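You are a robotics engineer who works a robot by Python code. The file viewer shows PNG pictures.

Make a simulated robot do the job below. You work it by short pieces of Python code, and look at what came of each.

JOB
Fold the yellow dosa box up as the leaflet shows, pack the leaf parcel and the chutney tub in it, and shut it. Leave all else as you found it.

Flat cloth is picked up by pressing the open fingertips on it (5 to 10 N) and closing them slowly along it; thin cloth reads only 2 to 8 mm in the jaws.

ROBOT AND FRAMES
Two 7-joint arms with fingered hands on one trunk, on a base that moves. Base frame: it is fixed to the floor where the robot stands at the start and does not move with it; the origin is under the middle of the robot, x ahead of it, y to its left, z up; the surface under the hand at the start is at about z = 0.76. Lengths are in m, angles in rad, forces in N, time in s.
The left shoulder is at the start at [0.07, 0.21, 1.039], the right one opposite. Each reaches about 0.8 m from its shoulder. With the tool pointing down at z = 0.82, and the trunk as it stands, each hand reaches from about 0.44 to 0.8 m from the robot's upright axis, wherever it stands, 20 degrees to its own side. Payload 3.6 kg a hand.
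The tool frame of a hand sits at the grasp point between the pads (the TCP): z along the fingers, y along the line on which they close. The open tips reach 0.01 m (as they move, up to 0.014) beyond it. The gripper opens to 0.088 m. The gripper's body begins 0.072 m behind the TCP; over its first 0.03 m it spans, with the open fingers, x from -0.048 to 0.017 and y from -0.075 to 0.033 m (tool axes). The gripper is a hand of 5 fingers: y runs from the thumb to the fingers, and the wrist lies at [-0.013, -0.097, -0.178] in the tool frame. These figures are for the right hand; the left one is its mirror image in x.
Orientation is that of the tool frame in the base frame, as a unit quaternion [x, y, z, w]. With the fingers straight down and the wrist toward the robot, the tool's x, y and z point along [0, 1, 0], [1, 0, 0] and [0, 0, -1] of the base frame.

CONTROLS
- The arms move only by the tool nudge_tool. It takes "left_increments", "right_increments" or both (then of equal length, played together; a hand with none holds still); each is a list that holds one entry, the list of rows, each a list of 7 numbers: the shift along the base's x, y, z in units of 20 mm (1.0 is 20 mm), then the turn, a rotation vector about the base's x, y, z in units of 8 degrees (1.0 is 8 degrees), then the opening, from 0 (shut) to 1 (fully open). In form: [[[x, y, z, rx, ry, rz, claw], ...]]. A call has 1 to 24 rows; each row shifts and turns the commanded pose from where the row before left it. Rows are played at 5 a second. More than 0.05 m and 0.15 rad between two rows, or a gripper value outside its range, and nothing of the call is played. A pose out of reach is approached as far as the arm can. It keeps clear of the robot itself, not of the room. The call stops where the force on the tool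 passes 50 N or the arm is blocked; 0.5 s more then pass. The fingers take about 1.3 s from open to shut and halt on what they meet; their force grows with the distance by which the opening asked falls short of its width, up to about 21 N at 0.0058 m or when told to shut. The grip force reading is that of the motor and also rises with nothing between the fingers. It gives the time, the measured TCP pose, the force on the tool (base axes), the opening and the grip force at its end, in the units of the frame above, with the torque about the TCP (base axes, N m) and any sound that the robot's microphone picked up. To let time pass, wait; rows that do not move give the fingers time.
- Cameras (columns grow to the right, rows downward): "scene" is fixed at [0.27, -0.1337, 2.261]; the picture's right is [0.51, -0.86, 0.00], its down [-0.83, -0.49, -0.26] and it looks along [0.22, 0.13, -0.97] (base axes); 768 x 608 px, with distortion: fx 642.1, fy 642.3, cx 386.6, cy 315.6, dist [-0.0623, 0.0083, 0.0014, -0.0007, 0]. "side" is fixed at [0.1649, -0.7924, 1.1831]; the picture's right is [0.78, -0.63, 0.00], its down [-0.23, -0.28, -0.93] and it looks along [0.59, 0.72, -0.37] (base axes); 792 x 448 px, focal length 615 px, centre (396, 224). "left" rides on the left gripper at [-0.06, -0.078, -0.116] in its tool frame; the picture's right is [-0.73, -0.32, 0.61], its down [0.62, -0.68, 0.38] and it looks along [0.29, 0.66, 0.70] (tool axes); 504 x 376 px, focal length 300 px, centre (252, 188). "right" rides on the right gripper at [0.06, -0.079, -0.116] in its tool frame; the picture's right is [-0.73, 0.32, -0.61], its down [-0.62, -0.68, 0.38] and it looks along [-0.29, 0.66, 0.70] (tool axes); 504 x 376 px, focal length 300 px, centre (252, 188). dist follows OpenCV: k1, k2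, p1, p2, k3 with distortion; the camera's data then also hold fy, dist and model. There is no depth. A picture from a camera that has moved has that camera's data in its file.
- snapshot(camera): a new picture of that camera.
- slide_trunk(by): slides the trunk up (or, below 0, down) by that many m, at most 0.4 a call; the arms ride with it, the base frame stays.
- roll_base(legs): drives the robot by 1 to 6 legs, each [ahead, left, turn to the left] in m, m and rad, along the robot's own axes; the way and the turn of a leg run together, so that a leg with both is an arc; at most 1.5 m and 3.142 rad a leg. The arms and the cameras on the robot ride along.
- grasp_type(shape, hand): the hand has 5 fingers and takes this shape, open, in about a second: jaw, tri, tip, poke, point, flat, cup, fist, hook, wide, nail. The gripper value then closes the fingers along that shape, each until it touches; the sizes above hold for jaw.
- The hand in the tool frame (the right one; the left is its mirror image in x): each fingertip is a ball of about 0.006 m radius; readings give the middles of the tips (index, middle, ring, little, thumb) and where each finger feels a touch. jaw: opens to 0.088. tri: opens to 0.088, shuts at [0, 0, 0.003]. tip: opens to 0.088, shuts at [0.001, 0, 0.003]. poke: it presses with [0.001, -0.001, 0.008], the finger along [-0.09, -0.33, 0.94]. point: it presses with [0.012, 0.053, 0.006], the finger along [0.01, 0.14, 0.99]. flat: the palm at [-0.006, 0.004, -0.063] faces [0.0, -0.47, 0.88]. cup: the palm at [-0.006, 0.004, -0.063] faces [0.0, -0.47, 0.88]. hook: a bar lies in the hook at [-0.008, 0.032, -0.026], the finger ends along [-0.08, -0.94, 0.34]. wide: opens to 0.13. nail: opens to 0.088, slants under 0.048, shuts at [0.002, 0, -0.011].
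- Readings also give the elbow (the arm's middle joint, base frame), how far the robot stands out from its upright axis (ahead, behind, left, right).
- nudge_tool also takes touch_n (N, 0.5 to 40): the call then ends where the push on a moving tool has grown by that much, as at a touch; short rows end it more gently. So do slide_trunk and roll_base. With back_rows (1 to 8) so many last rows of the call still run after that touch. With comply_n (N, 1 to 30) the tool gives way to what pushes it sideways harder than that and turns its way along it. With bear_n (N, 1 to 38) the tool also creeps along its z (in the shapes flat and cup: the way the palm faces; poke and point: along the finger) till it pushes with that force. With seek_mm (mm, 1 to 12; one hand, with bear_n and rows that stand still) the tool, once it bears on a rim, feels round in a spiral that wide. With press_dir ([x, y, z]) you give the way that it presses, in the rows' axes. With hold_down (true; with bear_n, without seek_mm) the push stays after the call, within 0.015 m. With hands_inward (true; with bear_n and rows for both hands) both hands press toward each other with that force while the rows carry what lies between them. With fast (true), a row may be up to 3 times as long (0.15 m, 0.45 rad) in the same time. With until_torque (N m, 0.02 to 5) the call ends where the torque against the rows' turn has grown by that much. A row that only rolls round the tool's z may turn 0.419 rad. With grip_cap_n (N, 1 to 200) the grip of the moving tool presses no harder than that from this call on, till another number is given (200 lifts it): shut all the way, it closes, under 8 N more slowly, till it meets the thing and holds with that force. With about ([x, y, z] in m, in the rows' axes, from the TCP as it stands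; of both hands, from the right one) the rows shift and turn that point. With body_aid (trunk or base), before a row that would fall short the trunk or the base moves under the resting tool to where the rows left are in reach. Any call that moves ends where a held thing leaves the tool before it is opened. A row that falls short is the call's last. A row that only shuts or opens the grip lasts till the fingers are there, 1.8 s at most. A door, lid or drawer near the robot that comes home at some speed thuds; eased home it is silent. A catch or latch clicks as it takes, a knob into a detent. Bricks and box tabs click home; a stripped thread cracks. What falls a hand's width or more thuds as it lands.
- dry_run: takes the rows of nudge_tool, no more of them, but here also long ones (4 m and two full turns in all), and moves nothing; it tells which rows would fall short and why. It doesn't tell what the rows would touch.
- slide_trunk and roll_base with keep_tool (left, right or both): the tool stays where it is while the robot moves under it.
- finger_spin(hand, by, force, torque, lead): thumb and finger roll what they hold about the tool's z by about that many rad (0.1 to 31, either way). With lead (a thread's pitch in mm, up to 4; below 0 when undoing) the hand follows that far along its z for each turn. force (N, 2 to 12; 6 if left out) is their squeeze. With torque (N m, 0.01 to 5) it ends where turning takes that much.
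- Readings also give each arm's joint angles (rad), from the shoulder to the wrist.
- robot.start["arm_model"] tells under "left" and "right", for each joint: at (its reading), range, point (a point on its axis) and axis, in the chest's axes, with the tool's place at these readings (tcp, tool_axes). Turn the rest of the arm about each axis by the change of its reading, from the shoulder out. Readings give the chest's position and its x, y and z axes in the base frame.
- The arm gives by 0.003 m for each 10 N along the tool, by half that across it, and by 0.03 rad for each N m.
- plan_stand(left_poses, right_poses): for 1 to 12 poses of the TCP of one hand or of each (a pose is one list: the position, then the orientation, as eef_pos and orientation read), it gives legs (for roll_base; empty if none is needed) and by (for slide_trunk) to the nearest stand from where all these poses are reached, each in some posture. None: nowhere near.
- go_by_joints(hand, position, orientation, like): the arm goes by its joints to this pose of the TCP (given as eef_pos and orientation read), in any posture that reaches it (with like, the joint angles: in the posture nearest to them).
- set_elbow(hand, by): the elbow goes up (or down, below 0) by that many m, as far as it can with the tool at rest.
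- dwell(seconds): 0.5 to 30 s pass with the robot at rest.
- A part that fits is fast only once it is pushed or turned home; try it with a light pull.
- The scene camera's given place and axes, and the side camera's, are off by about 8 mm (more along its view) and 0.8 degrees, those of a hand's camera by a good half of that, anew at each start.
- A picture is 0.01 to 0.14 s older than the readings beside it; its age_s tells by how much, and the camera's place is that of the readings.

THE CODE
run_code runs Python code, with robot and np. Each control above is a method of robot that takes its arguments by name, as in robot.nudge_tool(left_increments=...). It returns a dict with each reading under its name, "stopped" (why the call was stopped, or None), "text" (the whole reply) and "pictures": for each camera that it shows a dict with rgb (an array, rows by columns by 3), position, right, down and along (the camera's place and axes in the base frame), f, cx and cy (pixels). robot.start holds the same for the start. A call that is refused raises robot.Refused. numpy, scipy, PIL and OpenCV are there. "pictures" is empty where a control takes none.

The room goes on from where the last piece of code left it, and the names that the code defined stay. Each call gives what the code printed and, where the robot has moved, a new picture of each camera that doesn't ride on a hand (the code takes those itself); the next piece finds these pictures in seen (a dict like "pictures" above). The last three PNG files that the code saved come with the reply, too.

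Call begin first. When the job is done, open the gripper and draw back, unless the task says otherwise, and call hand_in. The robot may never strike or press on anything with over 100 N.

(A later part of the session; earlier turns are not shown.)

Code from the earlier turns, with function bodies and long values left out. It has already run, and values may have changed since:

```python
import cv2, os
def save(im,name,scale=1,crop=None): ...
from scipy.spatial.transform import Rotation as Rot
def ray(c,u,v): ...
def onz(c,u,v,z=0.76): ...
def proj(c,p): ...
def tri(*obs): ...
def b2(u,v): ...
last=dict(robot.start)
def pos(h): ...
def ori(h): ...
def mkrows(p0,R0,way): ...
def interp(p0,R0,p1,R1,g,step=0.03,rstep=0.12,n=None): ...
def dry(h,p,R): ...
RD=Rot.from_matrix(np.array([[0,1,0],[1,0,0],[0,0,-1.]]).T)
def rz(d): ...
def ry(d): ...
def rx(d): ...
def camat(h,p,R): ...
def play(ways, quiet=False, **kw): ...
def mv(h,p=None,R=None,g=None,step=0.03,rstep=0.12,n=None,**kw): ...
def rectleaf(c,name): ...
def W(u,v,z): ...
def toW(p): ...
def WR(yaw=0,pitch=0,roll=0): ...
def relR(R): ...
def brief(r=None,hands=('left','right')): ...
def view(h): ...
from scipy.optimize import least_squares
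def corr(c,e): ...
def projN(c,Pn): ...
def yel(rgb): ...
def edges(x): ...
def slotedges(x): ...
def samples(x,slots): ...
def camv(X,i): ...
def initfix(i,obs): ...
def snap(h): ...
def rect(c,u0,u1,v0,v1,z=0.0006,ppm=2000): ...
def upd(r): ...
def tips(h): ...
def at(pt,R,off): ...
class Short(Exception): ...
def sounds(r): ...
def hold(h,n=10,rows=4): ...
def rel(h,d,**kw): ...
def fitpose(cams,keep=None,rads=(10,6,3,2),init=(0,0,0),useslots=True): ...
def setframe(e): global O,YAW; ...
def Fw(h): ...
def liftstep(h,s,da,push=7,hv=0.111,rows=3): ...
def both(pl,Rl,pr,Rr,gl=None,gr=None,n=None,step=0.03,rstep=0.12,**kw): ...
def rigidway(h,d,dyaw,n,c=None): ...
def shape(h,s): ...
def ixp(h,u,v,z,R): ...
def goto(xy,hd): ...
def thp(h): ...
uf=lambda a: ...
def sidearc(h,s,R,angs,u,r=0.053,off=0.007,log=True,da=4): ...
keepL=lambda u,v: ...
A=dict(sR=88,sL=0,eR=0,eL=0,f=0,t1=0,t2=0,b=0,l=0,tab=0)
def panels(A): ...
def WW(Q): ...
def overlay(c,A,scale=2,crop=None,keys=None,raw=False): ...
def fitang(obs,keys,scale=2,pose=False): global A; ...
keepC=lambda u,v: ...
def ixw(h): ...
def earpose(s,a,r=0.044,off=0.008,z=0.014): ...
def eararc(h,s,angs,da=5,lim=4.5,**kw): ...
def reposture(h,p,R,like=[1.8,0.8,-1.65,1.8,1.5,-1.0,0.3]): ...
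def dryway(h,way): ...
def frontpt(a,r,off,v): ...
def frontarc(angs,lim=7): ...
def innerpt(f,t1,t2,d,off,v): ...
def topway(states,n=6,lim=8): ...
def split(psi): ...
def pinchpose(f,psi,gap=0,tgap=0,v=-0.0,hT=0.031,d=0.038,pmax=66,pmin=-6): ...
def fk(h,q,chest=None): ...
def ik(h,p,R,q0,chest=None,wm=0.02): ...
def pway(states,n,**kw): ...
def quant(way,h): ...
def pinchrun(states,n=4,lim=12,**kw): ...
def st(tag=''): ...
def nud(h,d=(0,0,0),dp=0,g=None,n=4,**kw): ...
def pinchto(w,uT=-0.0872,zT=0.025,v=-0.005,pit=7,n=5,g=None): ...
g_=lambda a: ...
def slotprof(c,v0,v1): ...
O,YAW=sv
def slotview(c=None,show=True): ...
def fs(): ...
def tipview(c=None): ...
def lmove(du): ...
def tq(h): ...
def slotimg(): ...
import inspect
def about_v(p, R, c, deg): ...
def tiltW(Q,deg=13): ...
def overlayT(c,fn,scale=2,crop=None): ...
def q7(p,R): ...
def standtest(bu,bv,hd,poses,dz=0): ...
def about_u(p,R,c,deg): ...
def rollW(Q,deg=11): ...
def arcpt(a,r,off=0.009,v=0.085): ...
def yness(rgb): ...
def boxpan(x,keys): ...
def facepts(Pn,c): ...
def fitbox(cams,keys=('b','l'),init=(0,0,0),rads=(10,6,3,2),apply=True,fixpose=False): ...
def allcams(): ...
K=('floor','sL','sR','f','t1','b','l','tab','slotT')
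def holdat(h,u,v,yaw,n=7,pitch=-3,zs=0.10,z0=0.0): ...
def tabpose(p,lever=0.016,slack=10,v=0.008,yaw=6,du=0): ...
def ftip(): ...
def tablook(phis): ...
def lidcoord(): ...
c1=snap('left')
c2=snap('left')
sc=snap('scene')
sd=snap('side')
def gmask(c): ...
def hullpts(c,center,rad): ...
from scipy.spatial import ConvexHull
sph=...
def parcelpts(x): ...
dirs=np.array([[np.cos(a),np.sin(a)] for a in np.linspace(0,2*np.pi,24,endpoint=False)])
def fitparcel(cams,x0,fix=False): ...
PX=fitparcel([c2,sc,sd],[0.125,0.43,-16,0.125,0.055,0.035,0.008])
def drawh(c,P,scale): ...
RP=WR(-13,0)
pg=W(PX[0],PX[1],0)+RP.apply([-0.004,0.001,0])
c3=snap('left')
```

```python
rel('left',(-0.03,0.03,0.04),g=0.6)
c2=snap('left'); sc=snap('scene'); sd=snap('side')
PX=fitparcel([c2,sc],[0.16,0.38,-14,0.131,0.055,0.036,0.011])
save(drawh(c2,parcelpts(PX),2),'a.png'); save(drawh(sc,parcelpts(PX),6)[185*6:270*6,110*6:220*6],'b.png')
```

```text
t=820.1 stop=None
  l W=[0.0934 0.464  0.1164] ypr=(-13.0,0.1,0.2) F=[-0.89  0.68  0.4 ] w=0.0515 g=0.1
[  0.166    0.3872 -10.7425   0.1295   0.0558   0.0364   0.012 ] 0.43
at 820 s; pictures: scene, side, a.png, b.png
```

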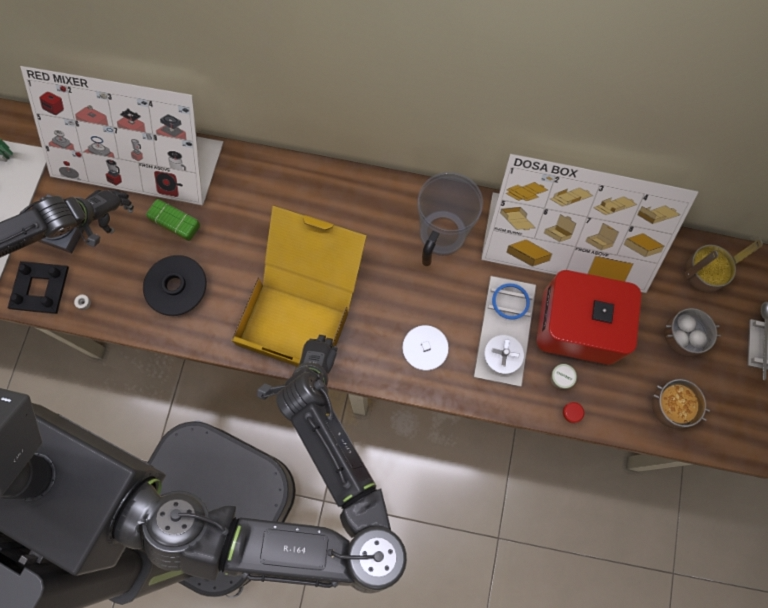

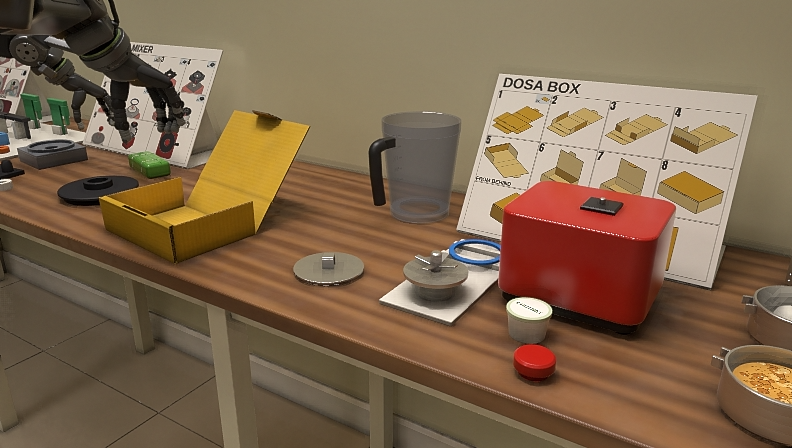

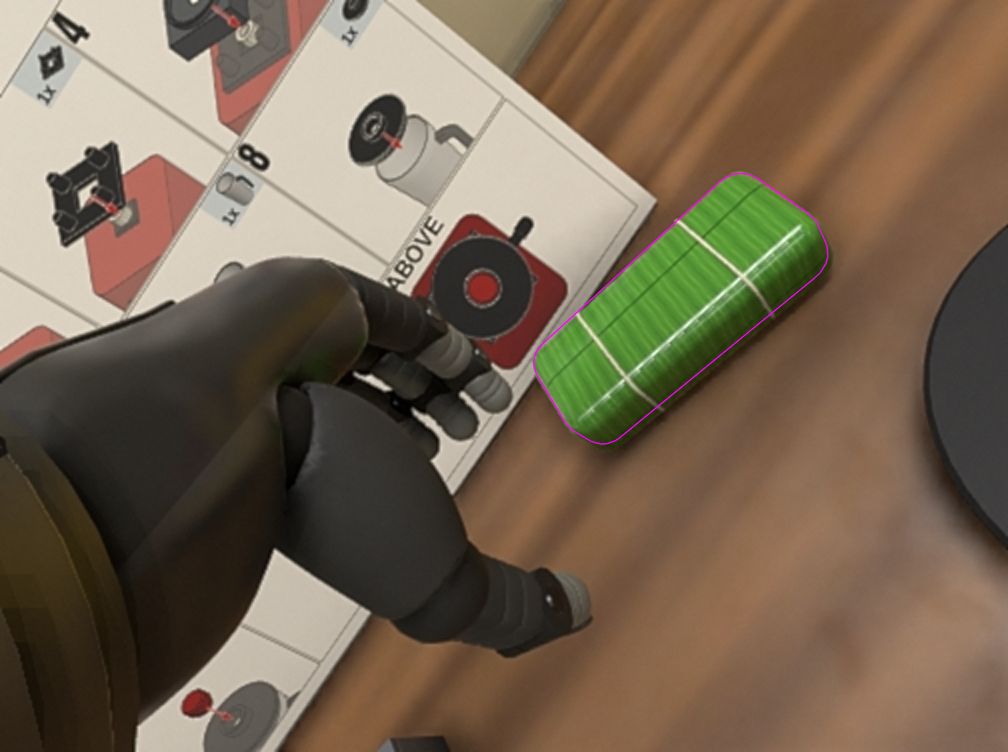

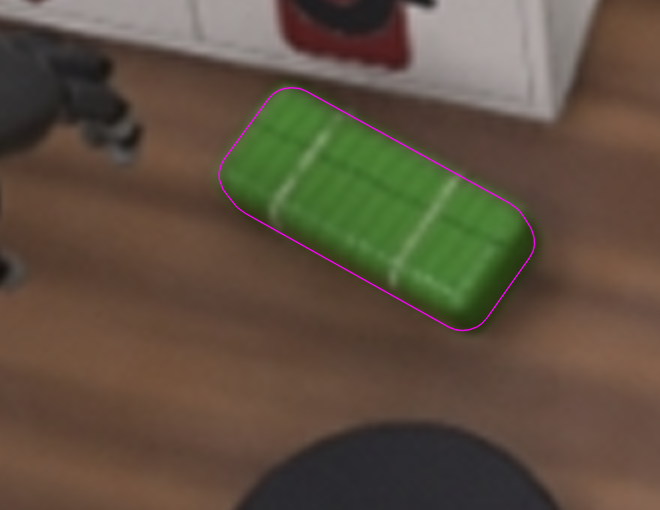

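```python
RP=WR(-12,5); Rz_=WR(-12,0)
pg=W(PX[0],PX[1],0)+Rz_.apply([-0.004,-0.004,0])
mv('left',pg+[0,0,0.085],RP,g=0.86,quiet=True)
mv('left',pg+[0,0,0.05],RP,step=0.008)
print(tips('left')); save(drawh(snap('left'),parcelpts(PX),2),'a.png')
r=mv('left',pg+[0,0,0.019],RP,step=0.004,touch_n=5)
print(tips('left')); save(drawh(snap('left'),parcelpts(PX),2),'b.png')
```

```text
t=822.9 stop=None
  l W=[0.162  0.3829 0.0493] ypr=(-11.8,5.2,0.4) F=[0.37 0.34 0.  ] w=0.0750 g=0.0
[[0.2044 0.3691 0.0504]
 [0.2066 0.3835 0.0495]
 [0.2099 0.3966 0.0532]
 [0.2102 0.4097 0.0664]
 [0.119  0.3919 0.0437]]
t=825.0 stop=None
  l W=[0.161  0.3862 0.0193] ypr=(-12.4,5.3,-0.1) F=[ 0.63 -0.43  0.3 ] w=0.0750 g=0.1
[[0.2032 0.372  0.0205]
 [0.2056 0.3863 0.0195]
 [0.2091 0.3994 0.0231]
 [0.2095 0.4126 0.0362]
 [0.1181 0.3956 0.0136]]
at 825 s; pictures: scene, side, a.png, b.png
```

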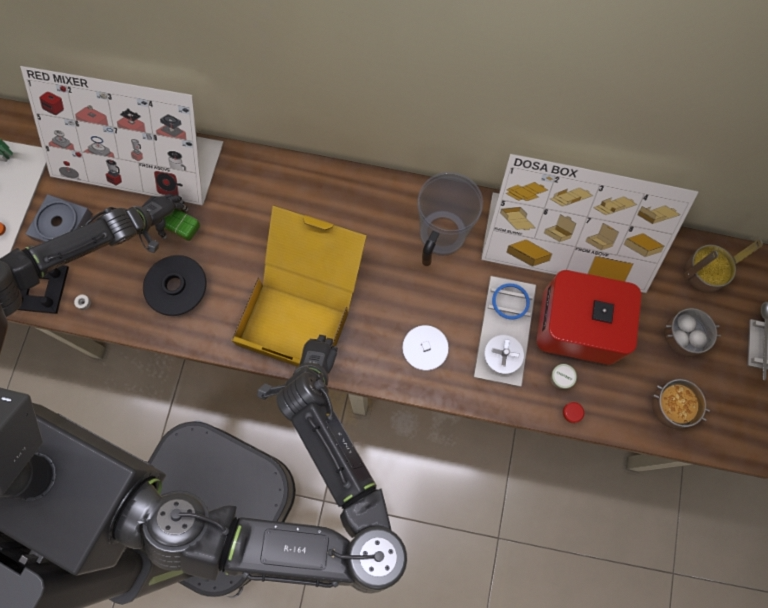

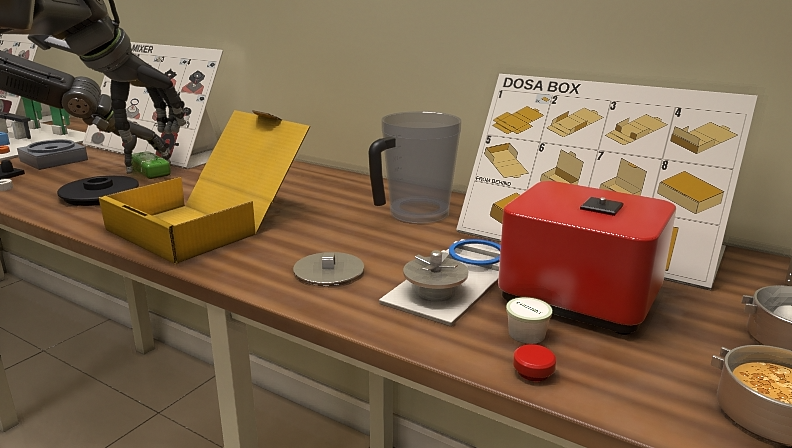

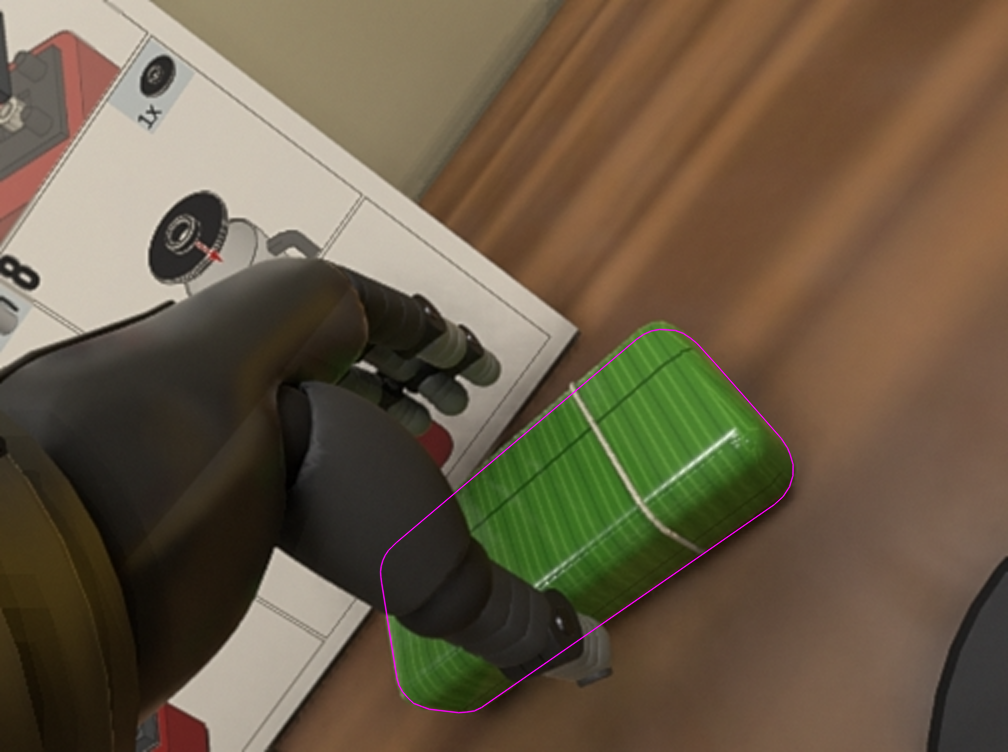

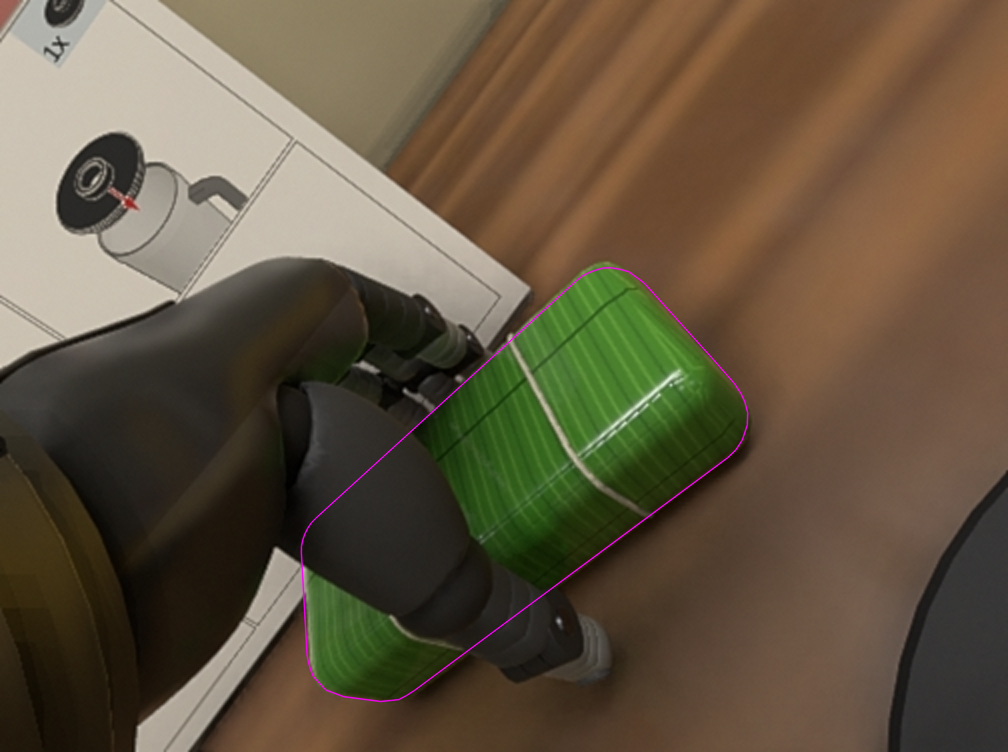

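```python
mv('left',pos('left')+Rz_.apply([0,0.002,0]),WR(-12,1),g=0.72,n=4,grip_cap_n=10)
mv('left',g=0.62,n=3,grip_cap_n=10,quiet=True); r=mv('left',g=0.5,n=4,grip_cap_n=10)
assert 0.045<last['left_grip_width']<0.065
PG=(pos('left').copy(),ori('left'))
rel('left',(-0.008,0,0.03),step=0.006); mv('left',n=3)
save(snap('left'),'a.png',2); save(snap('side'),'b.png',5,(100,110,240,200))
```

```text
t=826.3 stop=None
  l W=[0.1625 0.383  0.0193] ypr=(-12.1,1.1,0.2) F=[ 0.02 -0.41 -0.1 ] w=0.0647 g=0.1
t=829.0 stop=None
  l W=[0.1626 0.3831 0.0191] ypr=(-12.1,1.0,0.2) Fm=[ 0.33 -0.22 -0.07] w=0.0511 g=10.0 left_touch=[[-0.0049, 0.028, 0.0036], [0.0092, 0.0264, 0.0027], [0.0231, 0.0271, -0.0001], [0.0355, 0.0259, -0.0115], [0.0005, -0.0277, 0.0028]]
t=830.7 stop=None
  l W=[0.1549 0.3831 0.0482] ypr=(-12.1,1.1,0.3) F=[-0.37 -0.85 -1.5 ] w=0.0505 g=10.1 left_touch=[[-0.0051, 0.0279, 0.0024], [0.0089, 0.0263, 0.0023], [0.0231, 0.0268, 0.0002], [0.0346, 0.0261, -0.0114], [-0.0002, -0.0291, 0.003]]
t=831.4 stop=None
  l W=[0.1549 0.3829 0.048 ] ypr=(-12.1,1.1,0.1) Fm=[ 0.03 -0.1  -1.54] w=0.0507 g=9.8 left_touch=[[-0.0054, 0.0275, 0.0036], [0.0089, 0.0273, 0.0039], [0.0233, 0.0266, -0.0004], [0.0352, 0.0271, -0.0125], [0.001, -0.0284, 0.0036]]
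at 831 s; pictures: scene, side, a.png, b.png
```

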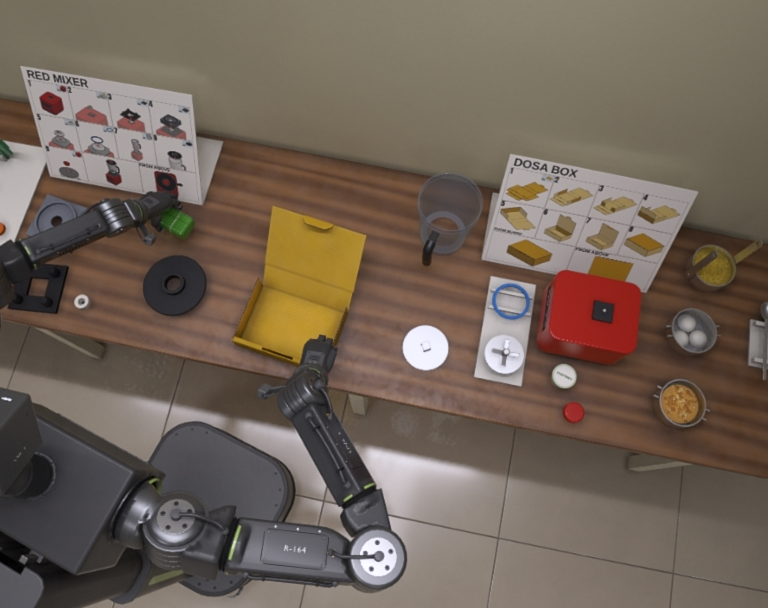

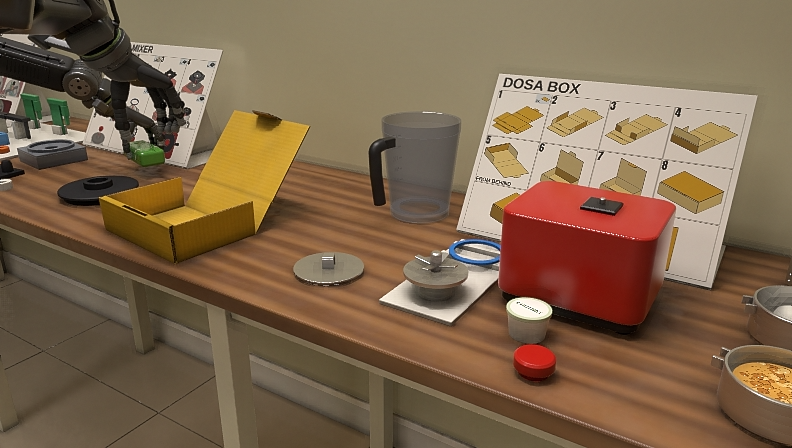

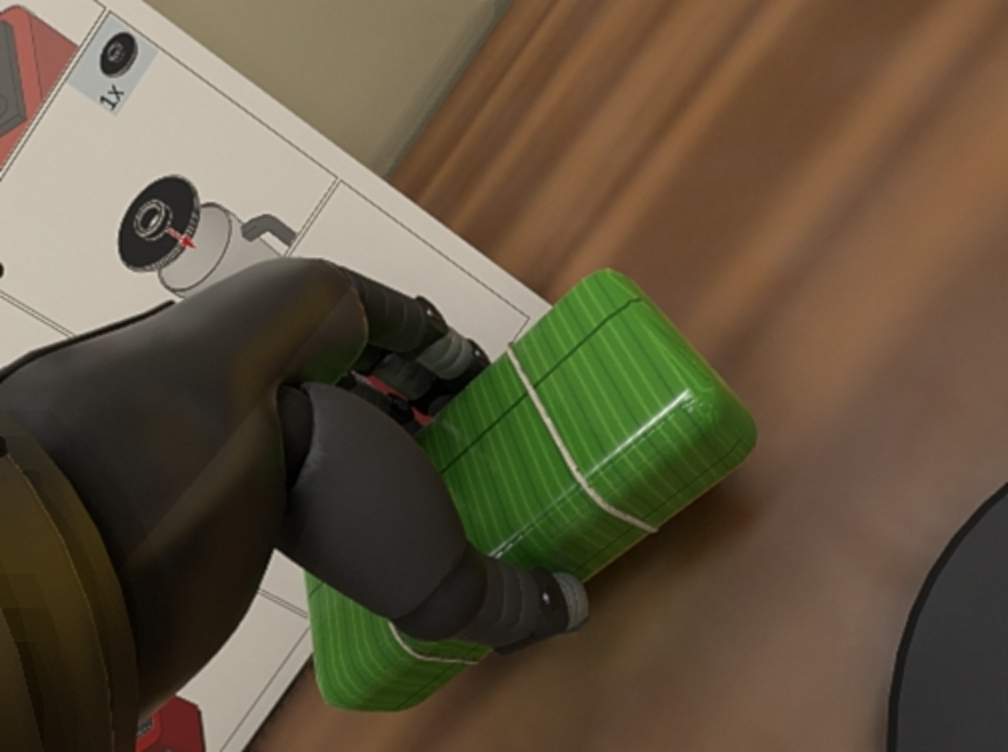

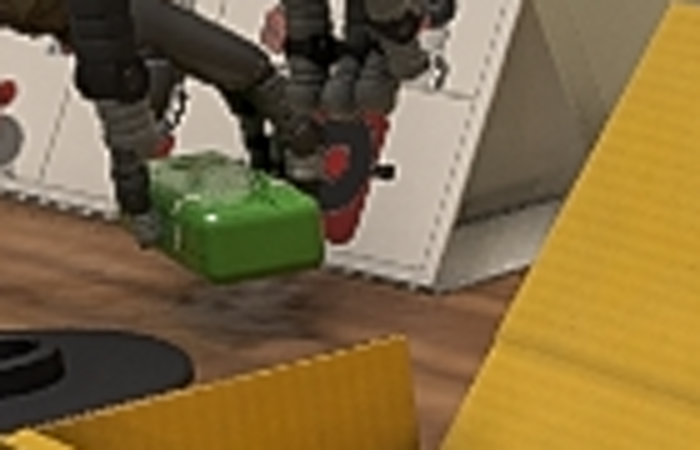

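```python
mv('right',W(-0.10,-0.26,0.24),WR(0,0),g=1,quiet=True)
mv('left',W(0.09,0.37,0.125),WR(-10,0.5),step=0.012,quiet=True)
mv('left',W(0.03,0.032,0.125),WR(0,0.5),step=0.018)
cs=allcams(); fitbox(cs,('b','l'),rads=(6,3,2))
save(overlay(cs[0],A,keys=K),'a.png'); save(cs[3],'b.png',4,(190,180,400,380))
```

```text
t=840.3 stop=None
  l W=[0.0311 0.0321 0.126 ] ypr=(0.1,0.4,-0.1) F=[ 0.51  0.51 -1.5 ] w=0.0513 g=9.9 left_touch=[[-0.0048, 0.0278, 0.0027], [0.0088, 0.0272, 0.0032], [0.0233, 0.0261, 0.0], [0.0345, 0.0261, -0.0112], [-0.0003, -0.0272, 0.0026]]
fitbox [ 0.6 -2.6  0.6] {'b': np.float64(47.0), 'l': np.float64(3.9)} [42, 53, 143, 132] 0.51
frame [0.5206 0.2409 0.76  ] 11.585396713596369
at 840 s; pictures: scene, side, a.png, b.png
```

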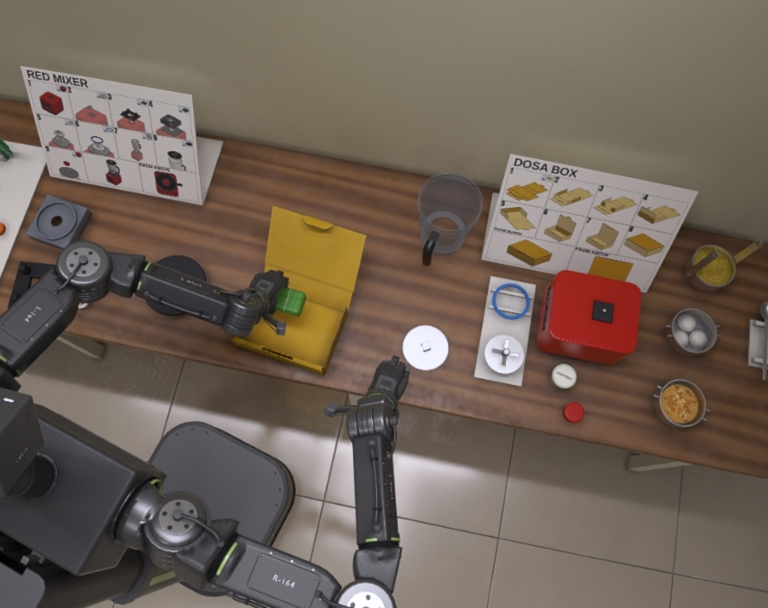

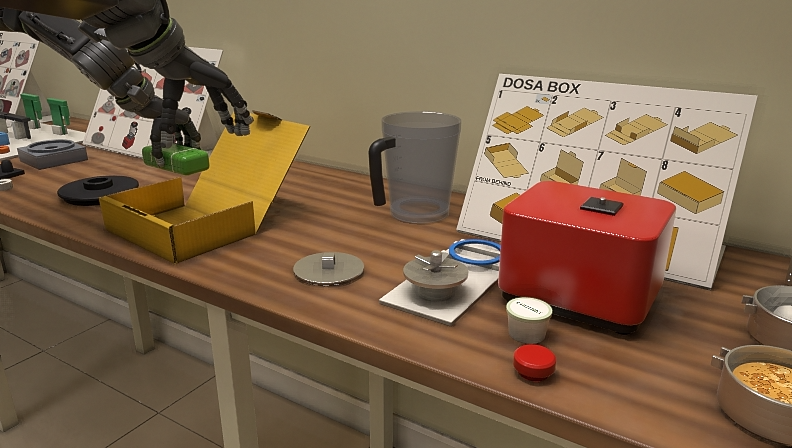

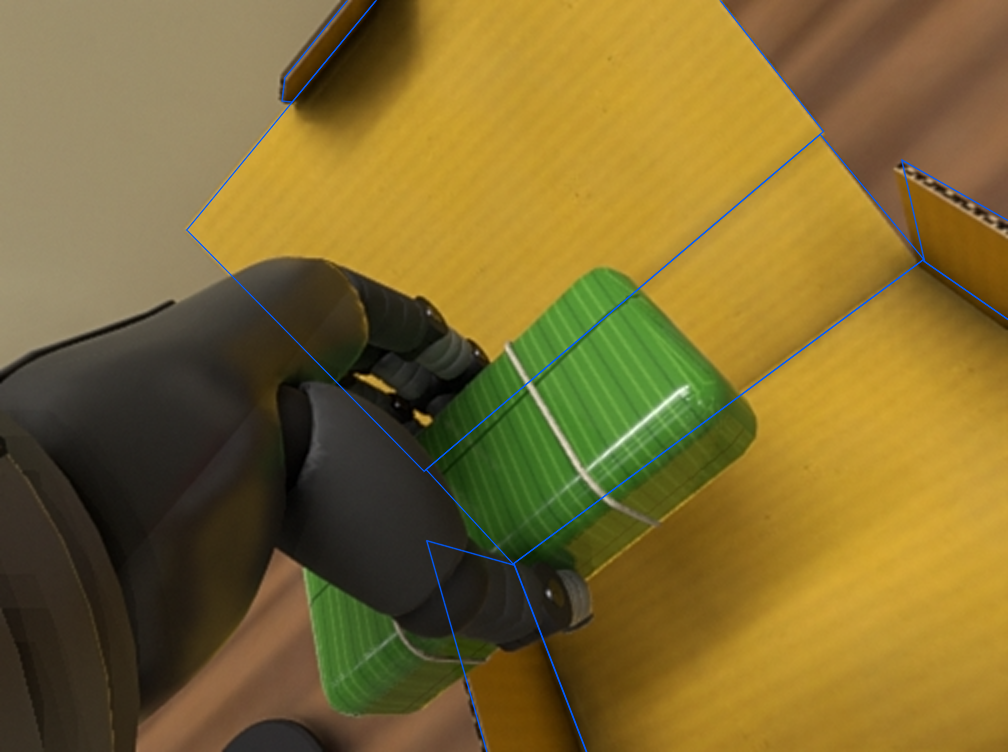

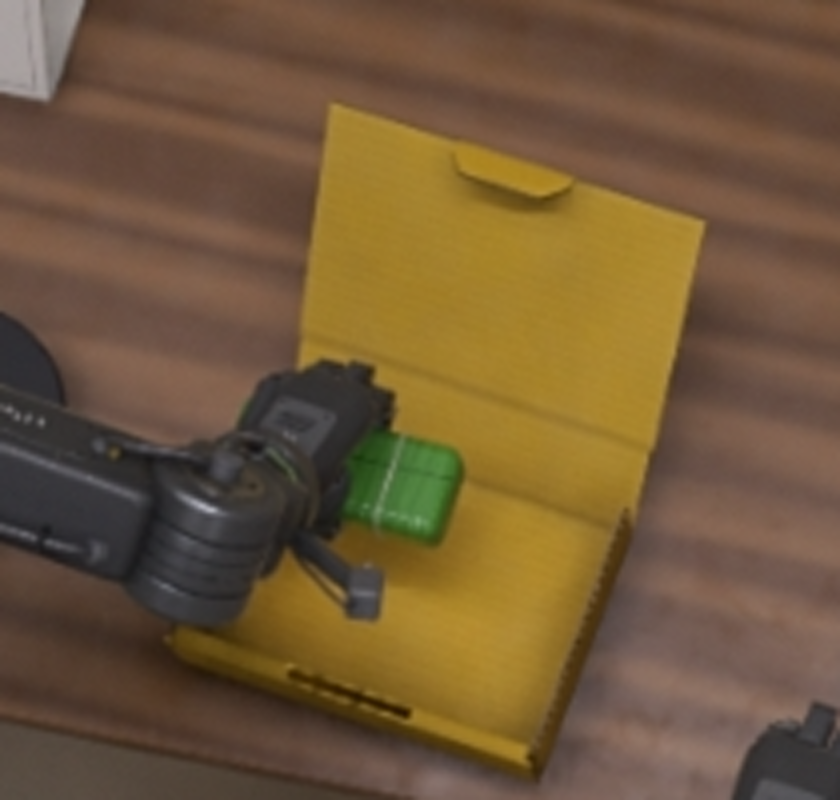

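```python
mv('left',W(0.034,0.031,0.095),WR(0,0.8),step=0.01,quiet=True)
r=mv('left',W(0.034,0.031,0.035),step=0.005,touch_n=4)
save(overlay(snap('left'),A,keys=K),'a.png')
if not r['stopped']:
    r=mv('left',W(0.034,0.031,0.018),step=0.002,touch_n=3); mv('left',n=3)
save(snap('left'),'b.png',2)
```

```text
t=844.7 stop=None
  l W=[0.0329 0.03   0.0333] ypr=(-0.4,0.7,0.1) F=[ 0.34  0.65 -1.6 ] w=0.0507 g=10.0 left_touch=[[-0.0046, 0.028, 0.0033], [0.0093, 0.0272, 0.0031], [0.0234, 0.0256, -0.0009], [0.0346, 0.0257, -0.011], [-0.0003, -0.0278, 0.0034]]
t=847.0 stop=stopped in row 8 (left hand): the force on the tool changed by as much as was asked; the commanded pose now lies on the row's line, as far along as the tool got
  l W=[0.0335 0.0324 0.0223] ypr=(-0.4,0.7,0.1) F=[ 0.9   0.43 -0.6 ] w=0.0503 g=9.9 left_touch=[[-0.0045, 0.0284, 0.0029], [0.0076, 0.0266, 0.0027], [0.0231, 0.0252, -0.0008], [0.0345, 0.0262, -0.0114], [0.0004, -0.0281, 0.0018]]
t=847.6 stop=None
  l W=[0.0332 0.0323 0.0222] ypr=(-0.4,0.7,0.1) Fm=[0.63 0.42 0.21] w=0.0503 g=10.4 left_touch=[[-0.0046, 0.0275, 0.0029], [0.0096, 0.027, 0.0029], [0.0232, 0.0259, 0.0], [0.0346, 0.0256, -0.01], [0.0005, -0.0277, 0.0019]]
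at 848 s; pictures: scene, side, a.png, b.png
```

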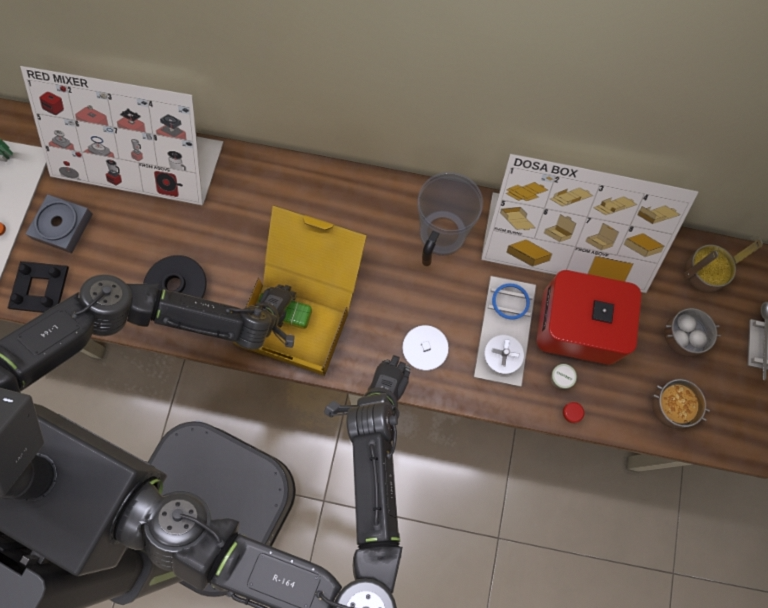

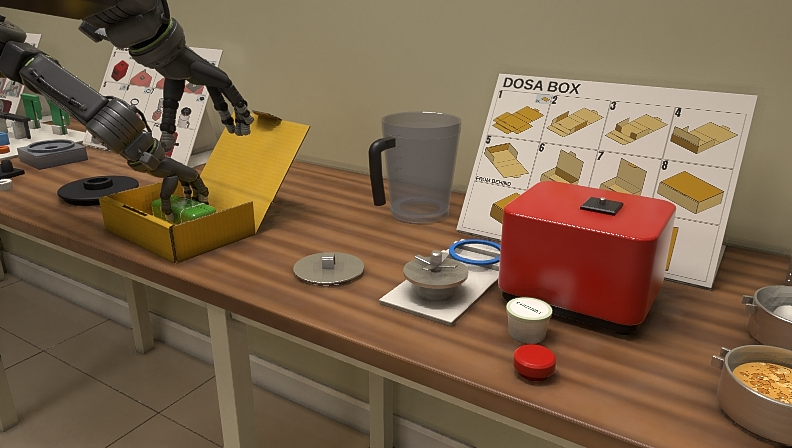

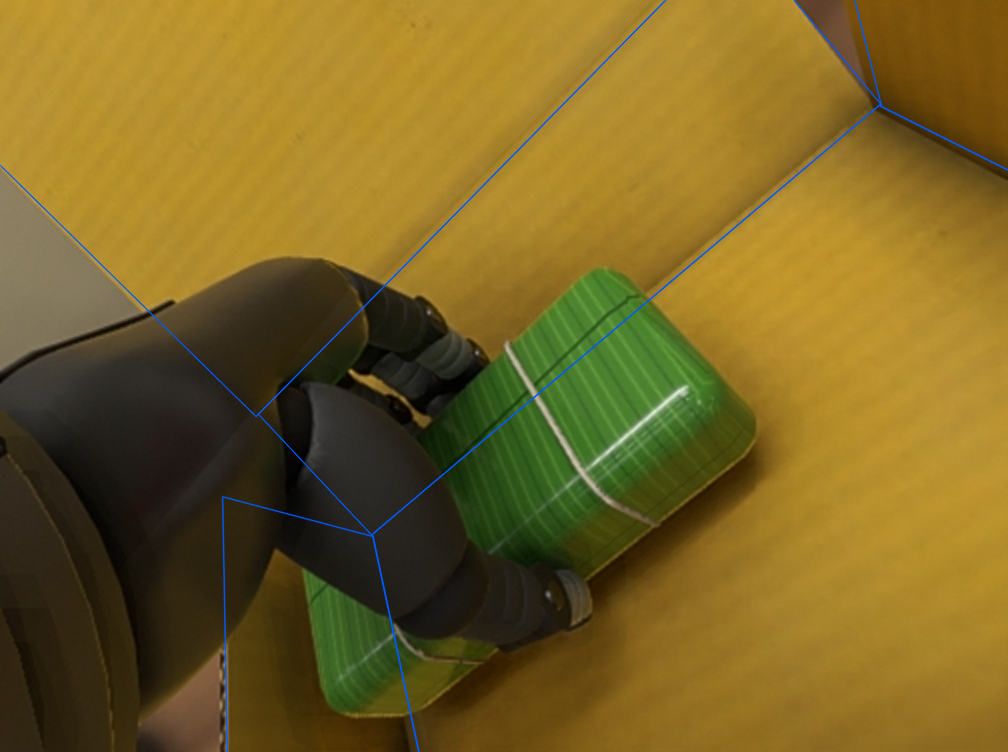

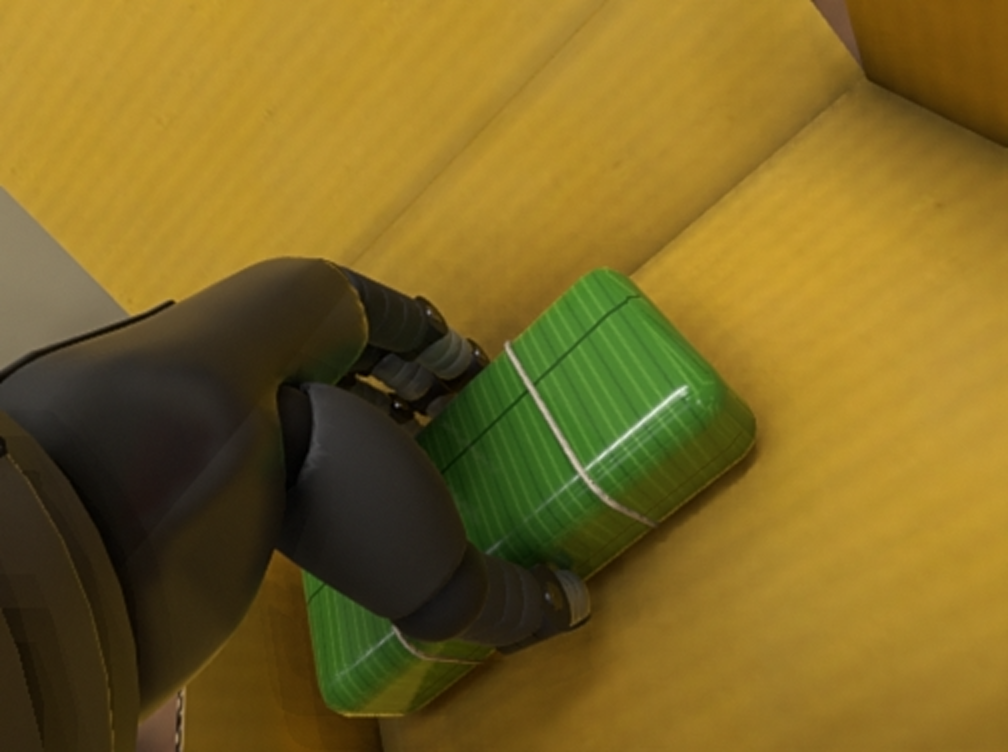

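```python
mv('left',g=0.66,n=3,quiet=True); mv('left',g=0.76,n=2,quiet=True,grip_cap_n=200)
rel('left',(0,0,0.11),step=0.015,quiet=True)
mv('left',W(-0.12,0.28,0.24),WR(-20,0),g=1,quiet=True)
sc=snap('scene'); sd=snap('side')
save(sc,'a.png',6,(470,260,660,440)); save(sd,'b.png',5,(420,250,640,400))
TB=toW(np.array([0.735,-0.37,0.79])); print(TB)
for yw in (40,70):
  poses=[('right',W(TB[0],TB[1],0.02),WR(yw,0)),('right',W(TB[0],TB[1],0.14),WR(yw,0)),('right',W(0,-0.065,0.14),WR(30,0)),('right',W(0,-0.065,0.02),WR(30,0))]
  for b in [(-0.46,-0.2,0),(-0.46,-0.28,5),(-0.42,-0.25,5),(-0.40,-0.35,5)]:
    standtest(*b,poses)
```

```text
>> left hand out of reach, approached as far as the arm can: row 10 (row 10: joint 4 at its end (1 is at the shoulder); short by 0.02 m and 0.017 rad)
t=854.8 stop=None
  l W=[-0.0955  0.2423  0.2238] ypr=(-16.9,0.0,-0.2) F=[ 0.62 -0.94 -0.6 ] w=0.0835 g=0.0
  r W=[-0.1025 -0.2566  0.2368] ypr=(-0.5,0.2,0.1) F=[-0.16 -1.29  0.2 ] w=0.0821 g=0.1
Traceback (most recent call last):
  File "code133", line 3, in <module>
    mv('left',W(-0.12,0.28,0.24),WR(-20,0),g=1,quiet=True)
    ~~^^^^^^^^^^^^^^^^^^^^^^^^^^^^^^^^^^^^^^^^^^^^^^^^^^^^
  File "code4", line 21, in mv
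    return play({h:interp(pos(h),ori(h),p,R,g,step,rstep,n)},**kw)
  File "code4", line 15, in play
    r=upd(robot.nudge_tool(**a,**kw)); sounds(r)
                                       ~~~~~~^^^
  File "code15", line 6, in sounds
    if 'out of reach' in r['text']: brief(r); raise Short()
                                              ^^^^^^^^^^^^^
Short
at 855 s; pictures: scene, side
```

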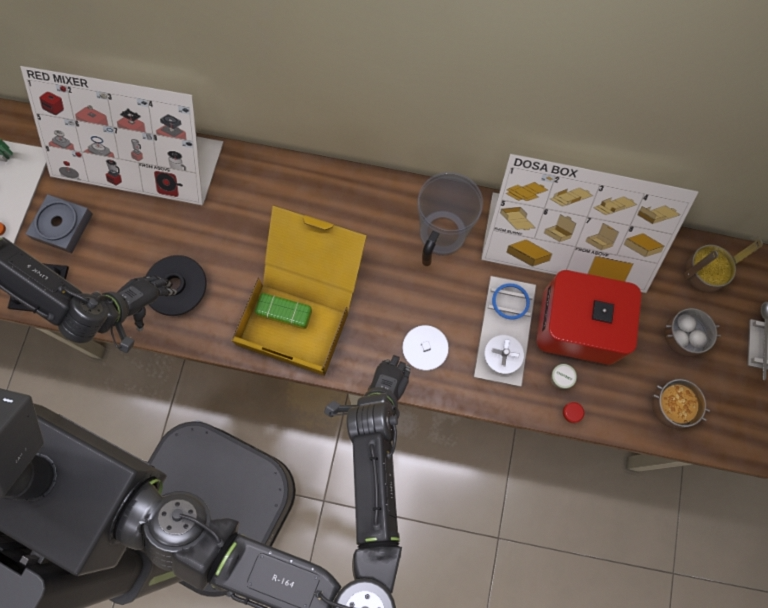

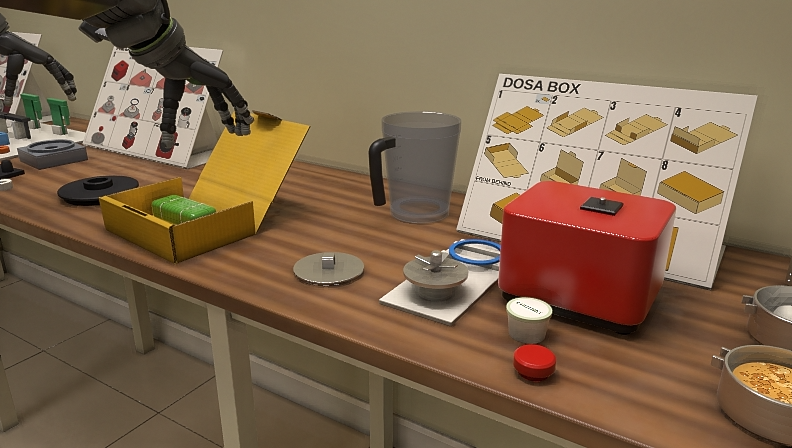

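```python
sc=snap('scene'); sd=snap('side')
save(sc,'a.png',5,(470,260,660,440)); save(sd,'b.png',5,(420,250,640,400))
TB=toW(np.array([0.735,-0.37,0.79])); print(TB)
for yw in (40,70):
  poses=[('right',W(TB[0],TB[1],0.02),WR(yw,0)),('right',W(TB[0],TB[1],0.14),WR(yw,0)),('right',W(0,-0.065,0.14),WR(30,0)),('right',W(0,-0.065,0.02),WR(30,0))]
  for b in [(-0.46,-0.2,0),(-0.46,-0.28,5),(-0.42,-0.25,5),(-0.40,-0.35,5)]:
    standtest(*b,poses)
print([l for l in last['text'].split('\n') if 'stands out' in l])
```

```text
[ 0.0874 -0.6415  0.03  ]
-0.46 -0.2 0 0 r e0.000 m0.53 q4 0.76| r e0.000 m0.49 q4 1.17| r e0.000 m0.31 q4 1.63| r e0.000 m0.43 q4 1.34|
-0.46 -0.28 5 0 r e0.000 m0.79 q4 1.18| r e0.000 m0.64 q4 1.50| r e0.000 m0.30 q4 1.43| r e0.000 m0.27 q4 1.10|
-0.42 -0.25 5 0 r e0.000 m0.81 q4 1.28| r e0.000 m0.68 q4 1.58| r e0.000 m0.25 q4 1.67| r e0.000 m0.33 q4 1.38|
-0.4 -0.35 5 0 r e0.000 m0.91 q4 1.60| r e0.000 m0.62 q4 1.89| r e0.001 m0.08 q4 1.28| r e0.001 m0.03 q4 0.92|
-0.46 -0.2 0 0 r e0.147 m0.15 q4 0.20| r e0.001 m0.15 q4 0.74| r e0.000 m0.32 q4 1.63| r e0.000 m0.43 q4 1.34|
-0.46 -0.28 5 0 r e0.000 m0.36 q4 0.81| r e0.000 m0.34 q4 1.20| r e0.000 m0.30 q4 1.43| r e0.000 m0.27 q4 1.10|
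-0.42 -0.25 5 0 r e0.000 m0.38 q4 0.96| r e0.000 m0.34 q4 1.31| r e0.000 m0.26 q4 1.67| r e0.000 m0.33 q4 1.38|
-0.4 -0.35 5 0 r e0.000 m0.63 q4 1.38| r e0.000 m0.51 q4 1.67| r e0.001 m0.08 q4 1.28| r e0.001 m0.03 q4 0.92|
['stands out: [0.519, 0.267, 0.49, 0.583]']
at 855 s; pictures: a.png, b.png
```

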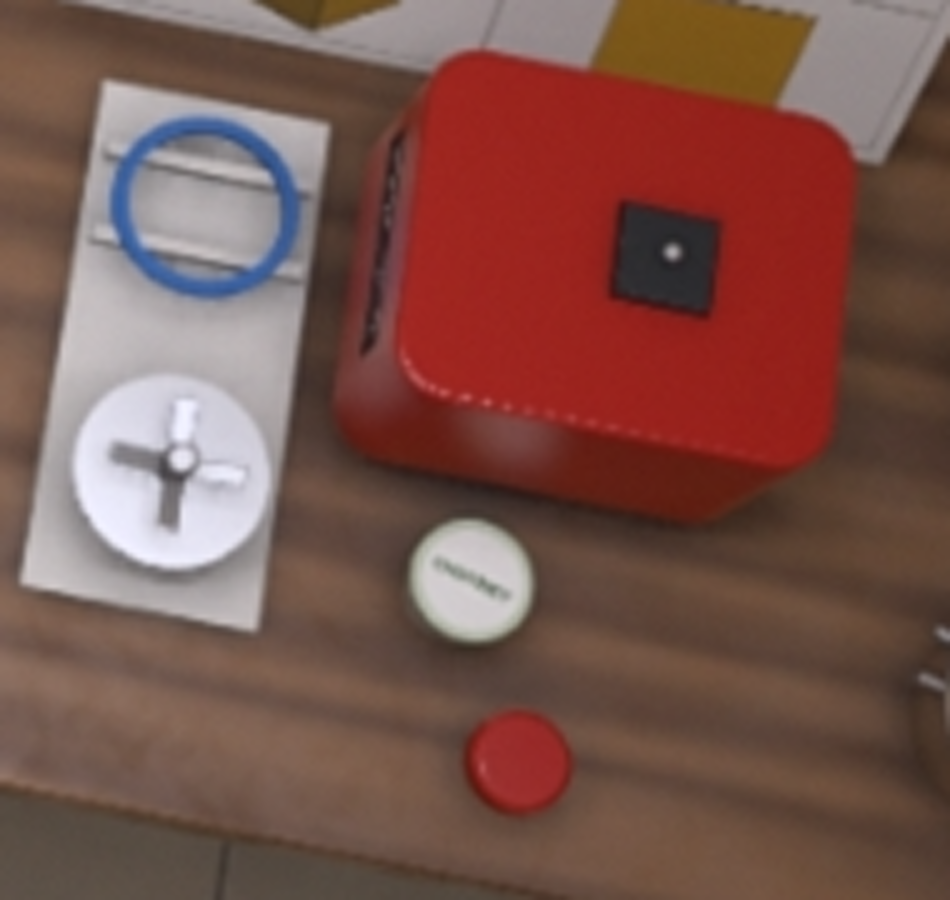

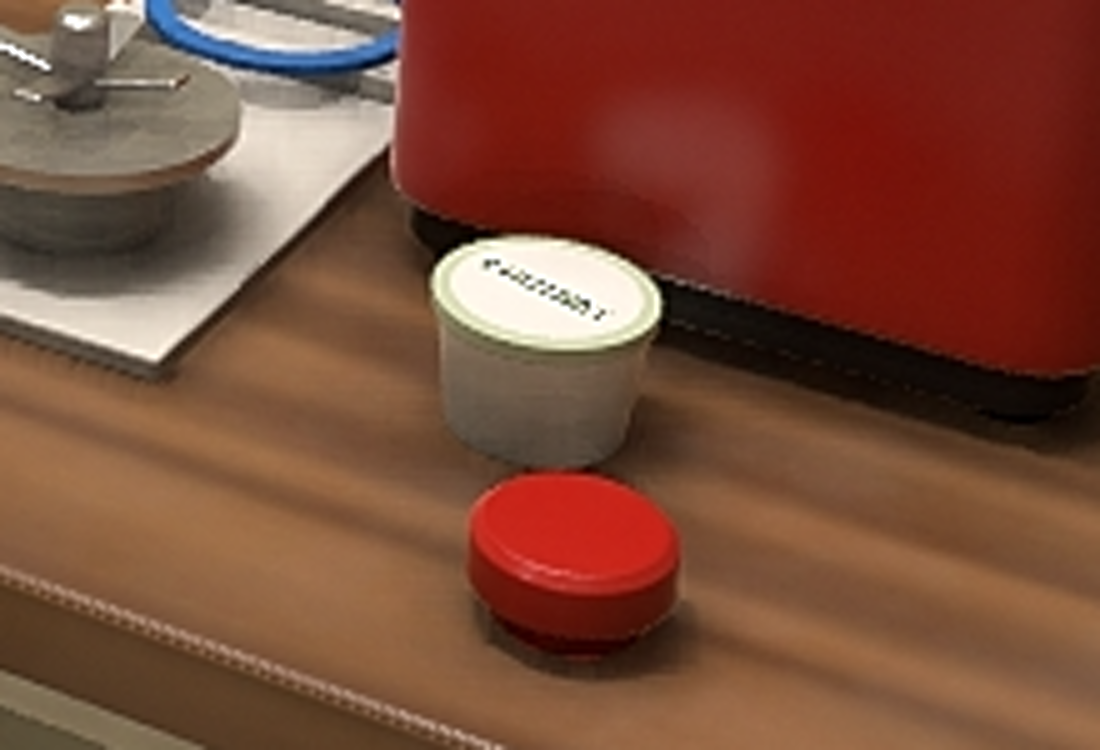

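```python
def px(c,x,y,s,x0,y0): return (c,(x+.5)/s-.5+x0,(y+.5)/s-.5+y0)
t,res=tri(px(sc,472,580,5,470,260),px(sd,547,293,5,420,250)); print('tub top',toW(t),res)
t2,res=tri(px(sc,520,758,5,470,260),px(sd,575,527,5,420,250)); print('cap top',toW(t2),res)
t3,res=tri(px(sc,673,252,5,470,260),(sd,603,199)); print('mixer pin',toW(t3),res)
for z in (0.13,0.14,0.15): print(z,[toW(onz(*px(sc,x,y,5,470,260),0.76+z)) for x,y in((450,398),(770,465))],[toW(onz(sd,x,y,0.76+z)) for x,y in((515,214),(635,238))])
print([toW(onz(*px(sd,x,y,5,420,250),0.76+0.015)) for x,y in((440,215),(1020,372))])
print(last['right_elbow'],last['left_elbow'],last['robot x, y, heading'])
mv('right',W(-0.05,-0.10,0.26),WR(50,0),quiet=True); print(last['right_elbow'],last['right_joint angles'])
```

```text
tub top [ 0.0883 -0.6445  0.035 ] [array([-0.1,  0.1]), array([ 0.3, -0.1])]
cap top [ 0.0177 -0.6898  0.0206] [array([-0.1,  0. ]), array([ 0.2, -0.1])]
mixer pin [ 0.2297 -0.67    0.1494] [array([-0.1,  0. ]), array([ 0.2, -0.1])]
0.13 [array([ 0.1392, -0.5946,  0.13  ]), array([ 0.155 , -0.7389,  0.13  ])] [array([ 0.1496, -0.5825,  0.13  ]), array([ 0.1693, -0.7363,  0.13  ])]
0.14 [array([ 0.1359, -0.5926,  0.14  ]), array([ 0.1516, -0.7359,  0.14  ])] [array([ 0.1255, -0.5949,  0.14  ]), array([ 0.1445, -0.7434,  0.14  ])]
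0.15 [array([ 0.1326, -0.5906,  0.15  ]), array([ 0.1482, -0.7328,  0.15  ])] [array([ 0.1014, -0.6072,  0.15  ]), array([ 0.1197, -0.7505,  0.15  ])]
[array([ 0.142 , -0.5848,  0.015 ]), array([ 0.1611, -0.7415,  0.015 ])]
[0.1213, -0.1925, 1.2269] [0.2634, 0.7471, 1.2821] [-0.0036, 0.3169, 0.06]
[0.2349, -0.1522, 1.1854] [1.154, 1.157, -1.183, 1.97, 1.587, -1.012, -0.284]
at 857 s; pictures: scene, side
```

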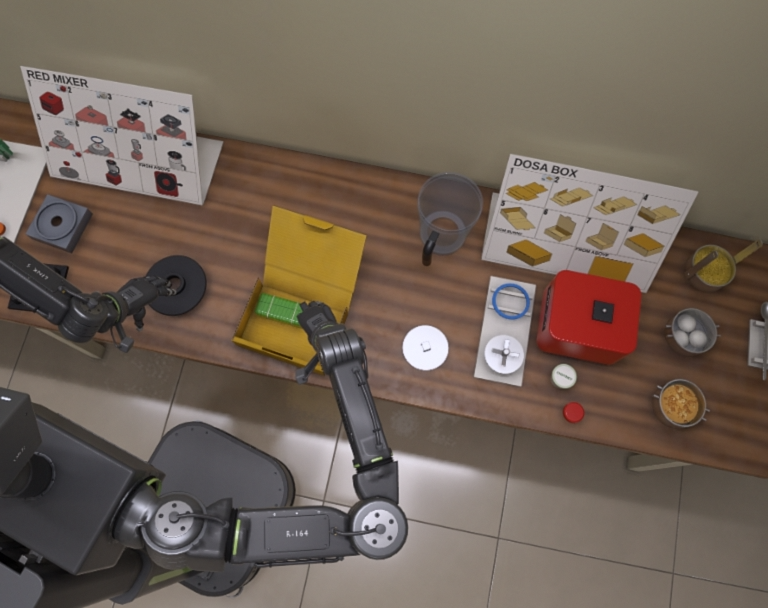

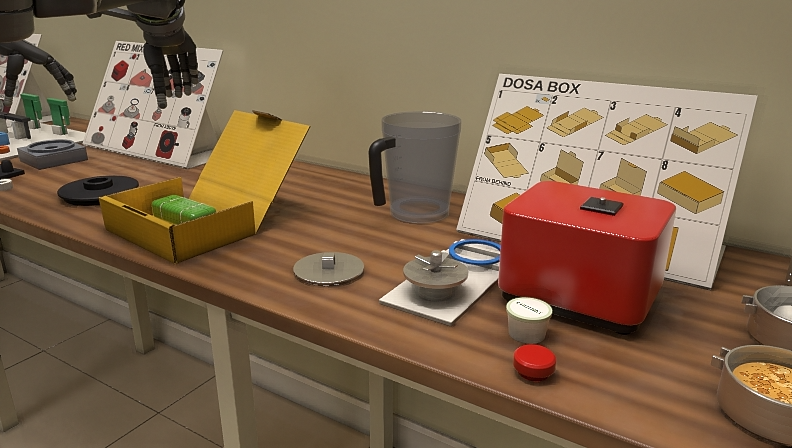

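```python
goto(W(-0.43,-0.42,0)[:2],YAW+7); brief()
shape('right','tri')
TB=np.array([0.0883,-0.6445,0])
def tubR(yaw,tilt): return rz(YAW+yaw)*Rot.from_rotvec([np.radians(tilt),0,0])*RD
RT=tubR(90,-15); print(toW(O+RT.apply([0,0,1]))) 
```

```text
[0.1852, -0.268, 0.331] None
t=861.4 stop=None
  l W=[-0.0614 -0.2585  0.2248] ypr=(-1.5,-0.1,0.1) F=[-0.55 -0.7   0.4 ] w=0.0835 g=0.0
  r W=[ 0.0744 -0.5769  0.2606] ypr=(65.4,-0.2,-0.1) F=[0.32 1.06 0.1 ] w=0.0821 g=0.0
right tri [[0.0067, 0.0483, 0.0032], [-0.0075, 0.0495, 0.0035], [-0.0212, -0.0057, -0.0427], [-0.0314, -0.0067, -0.0472], [-0.0001, -0.0508, 0.001]]
[ 0.2588 -0.     -0.9659]
at 862 s; pictures: scene, side
```

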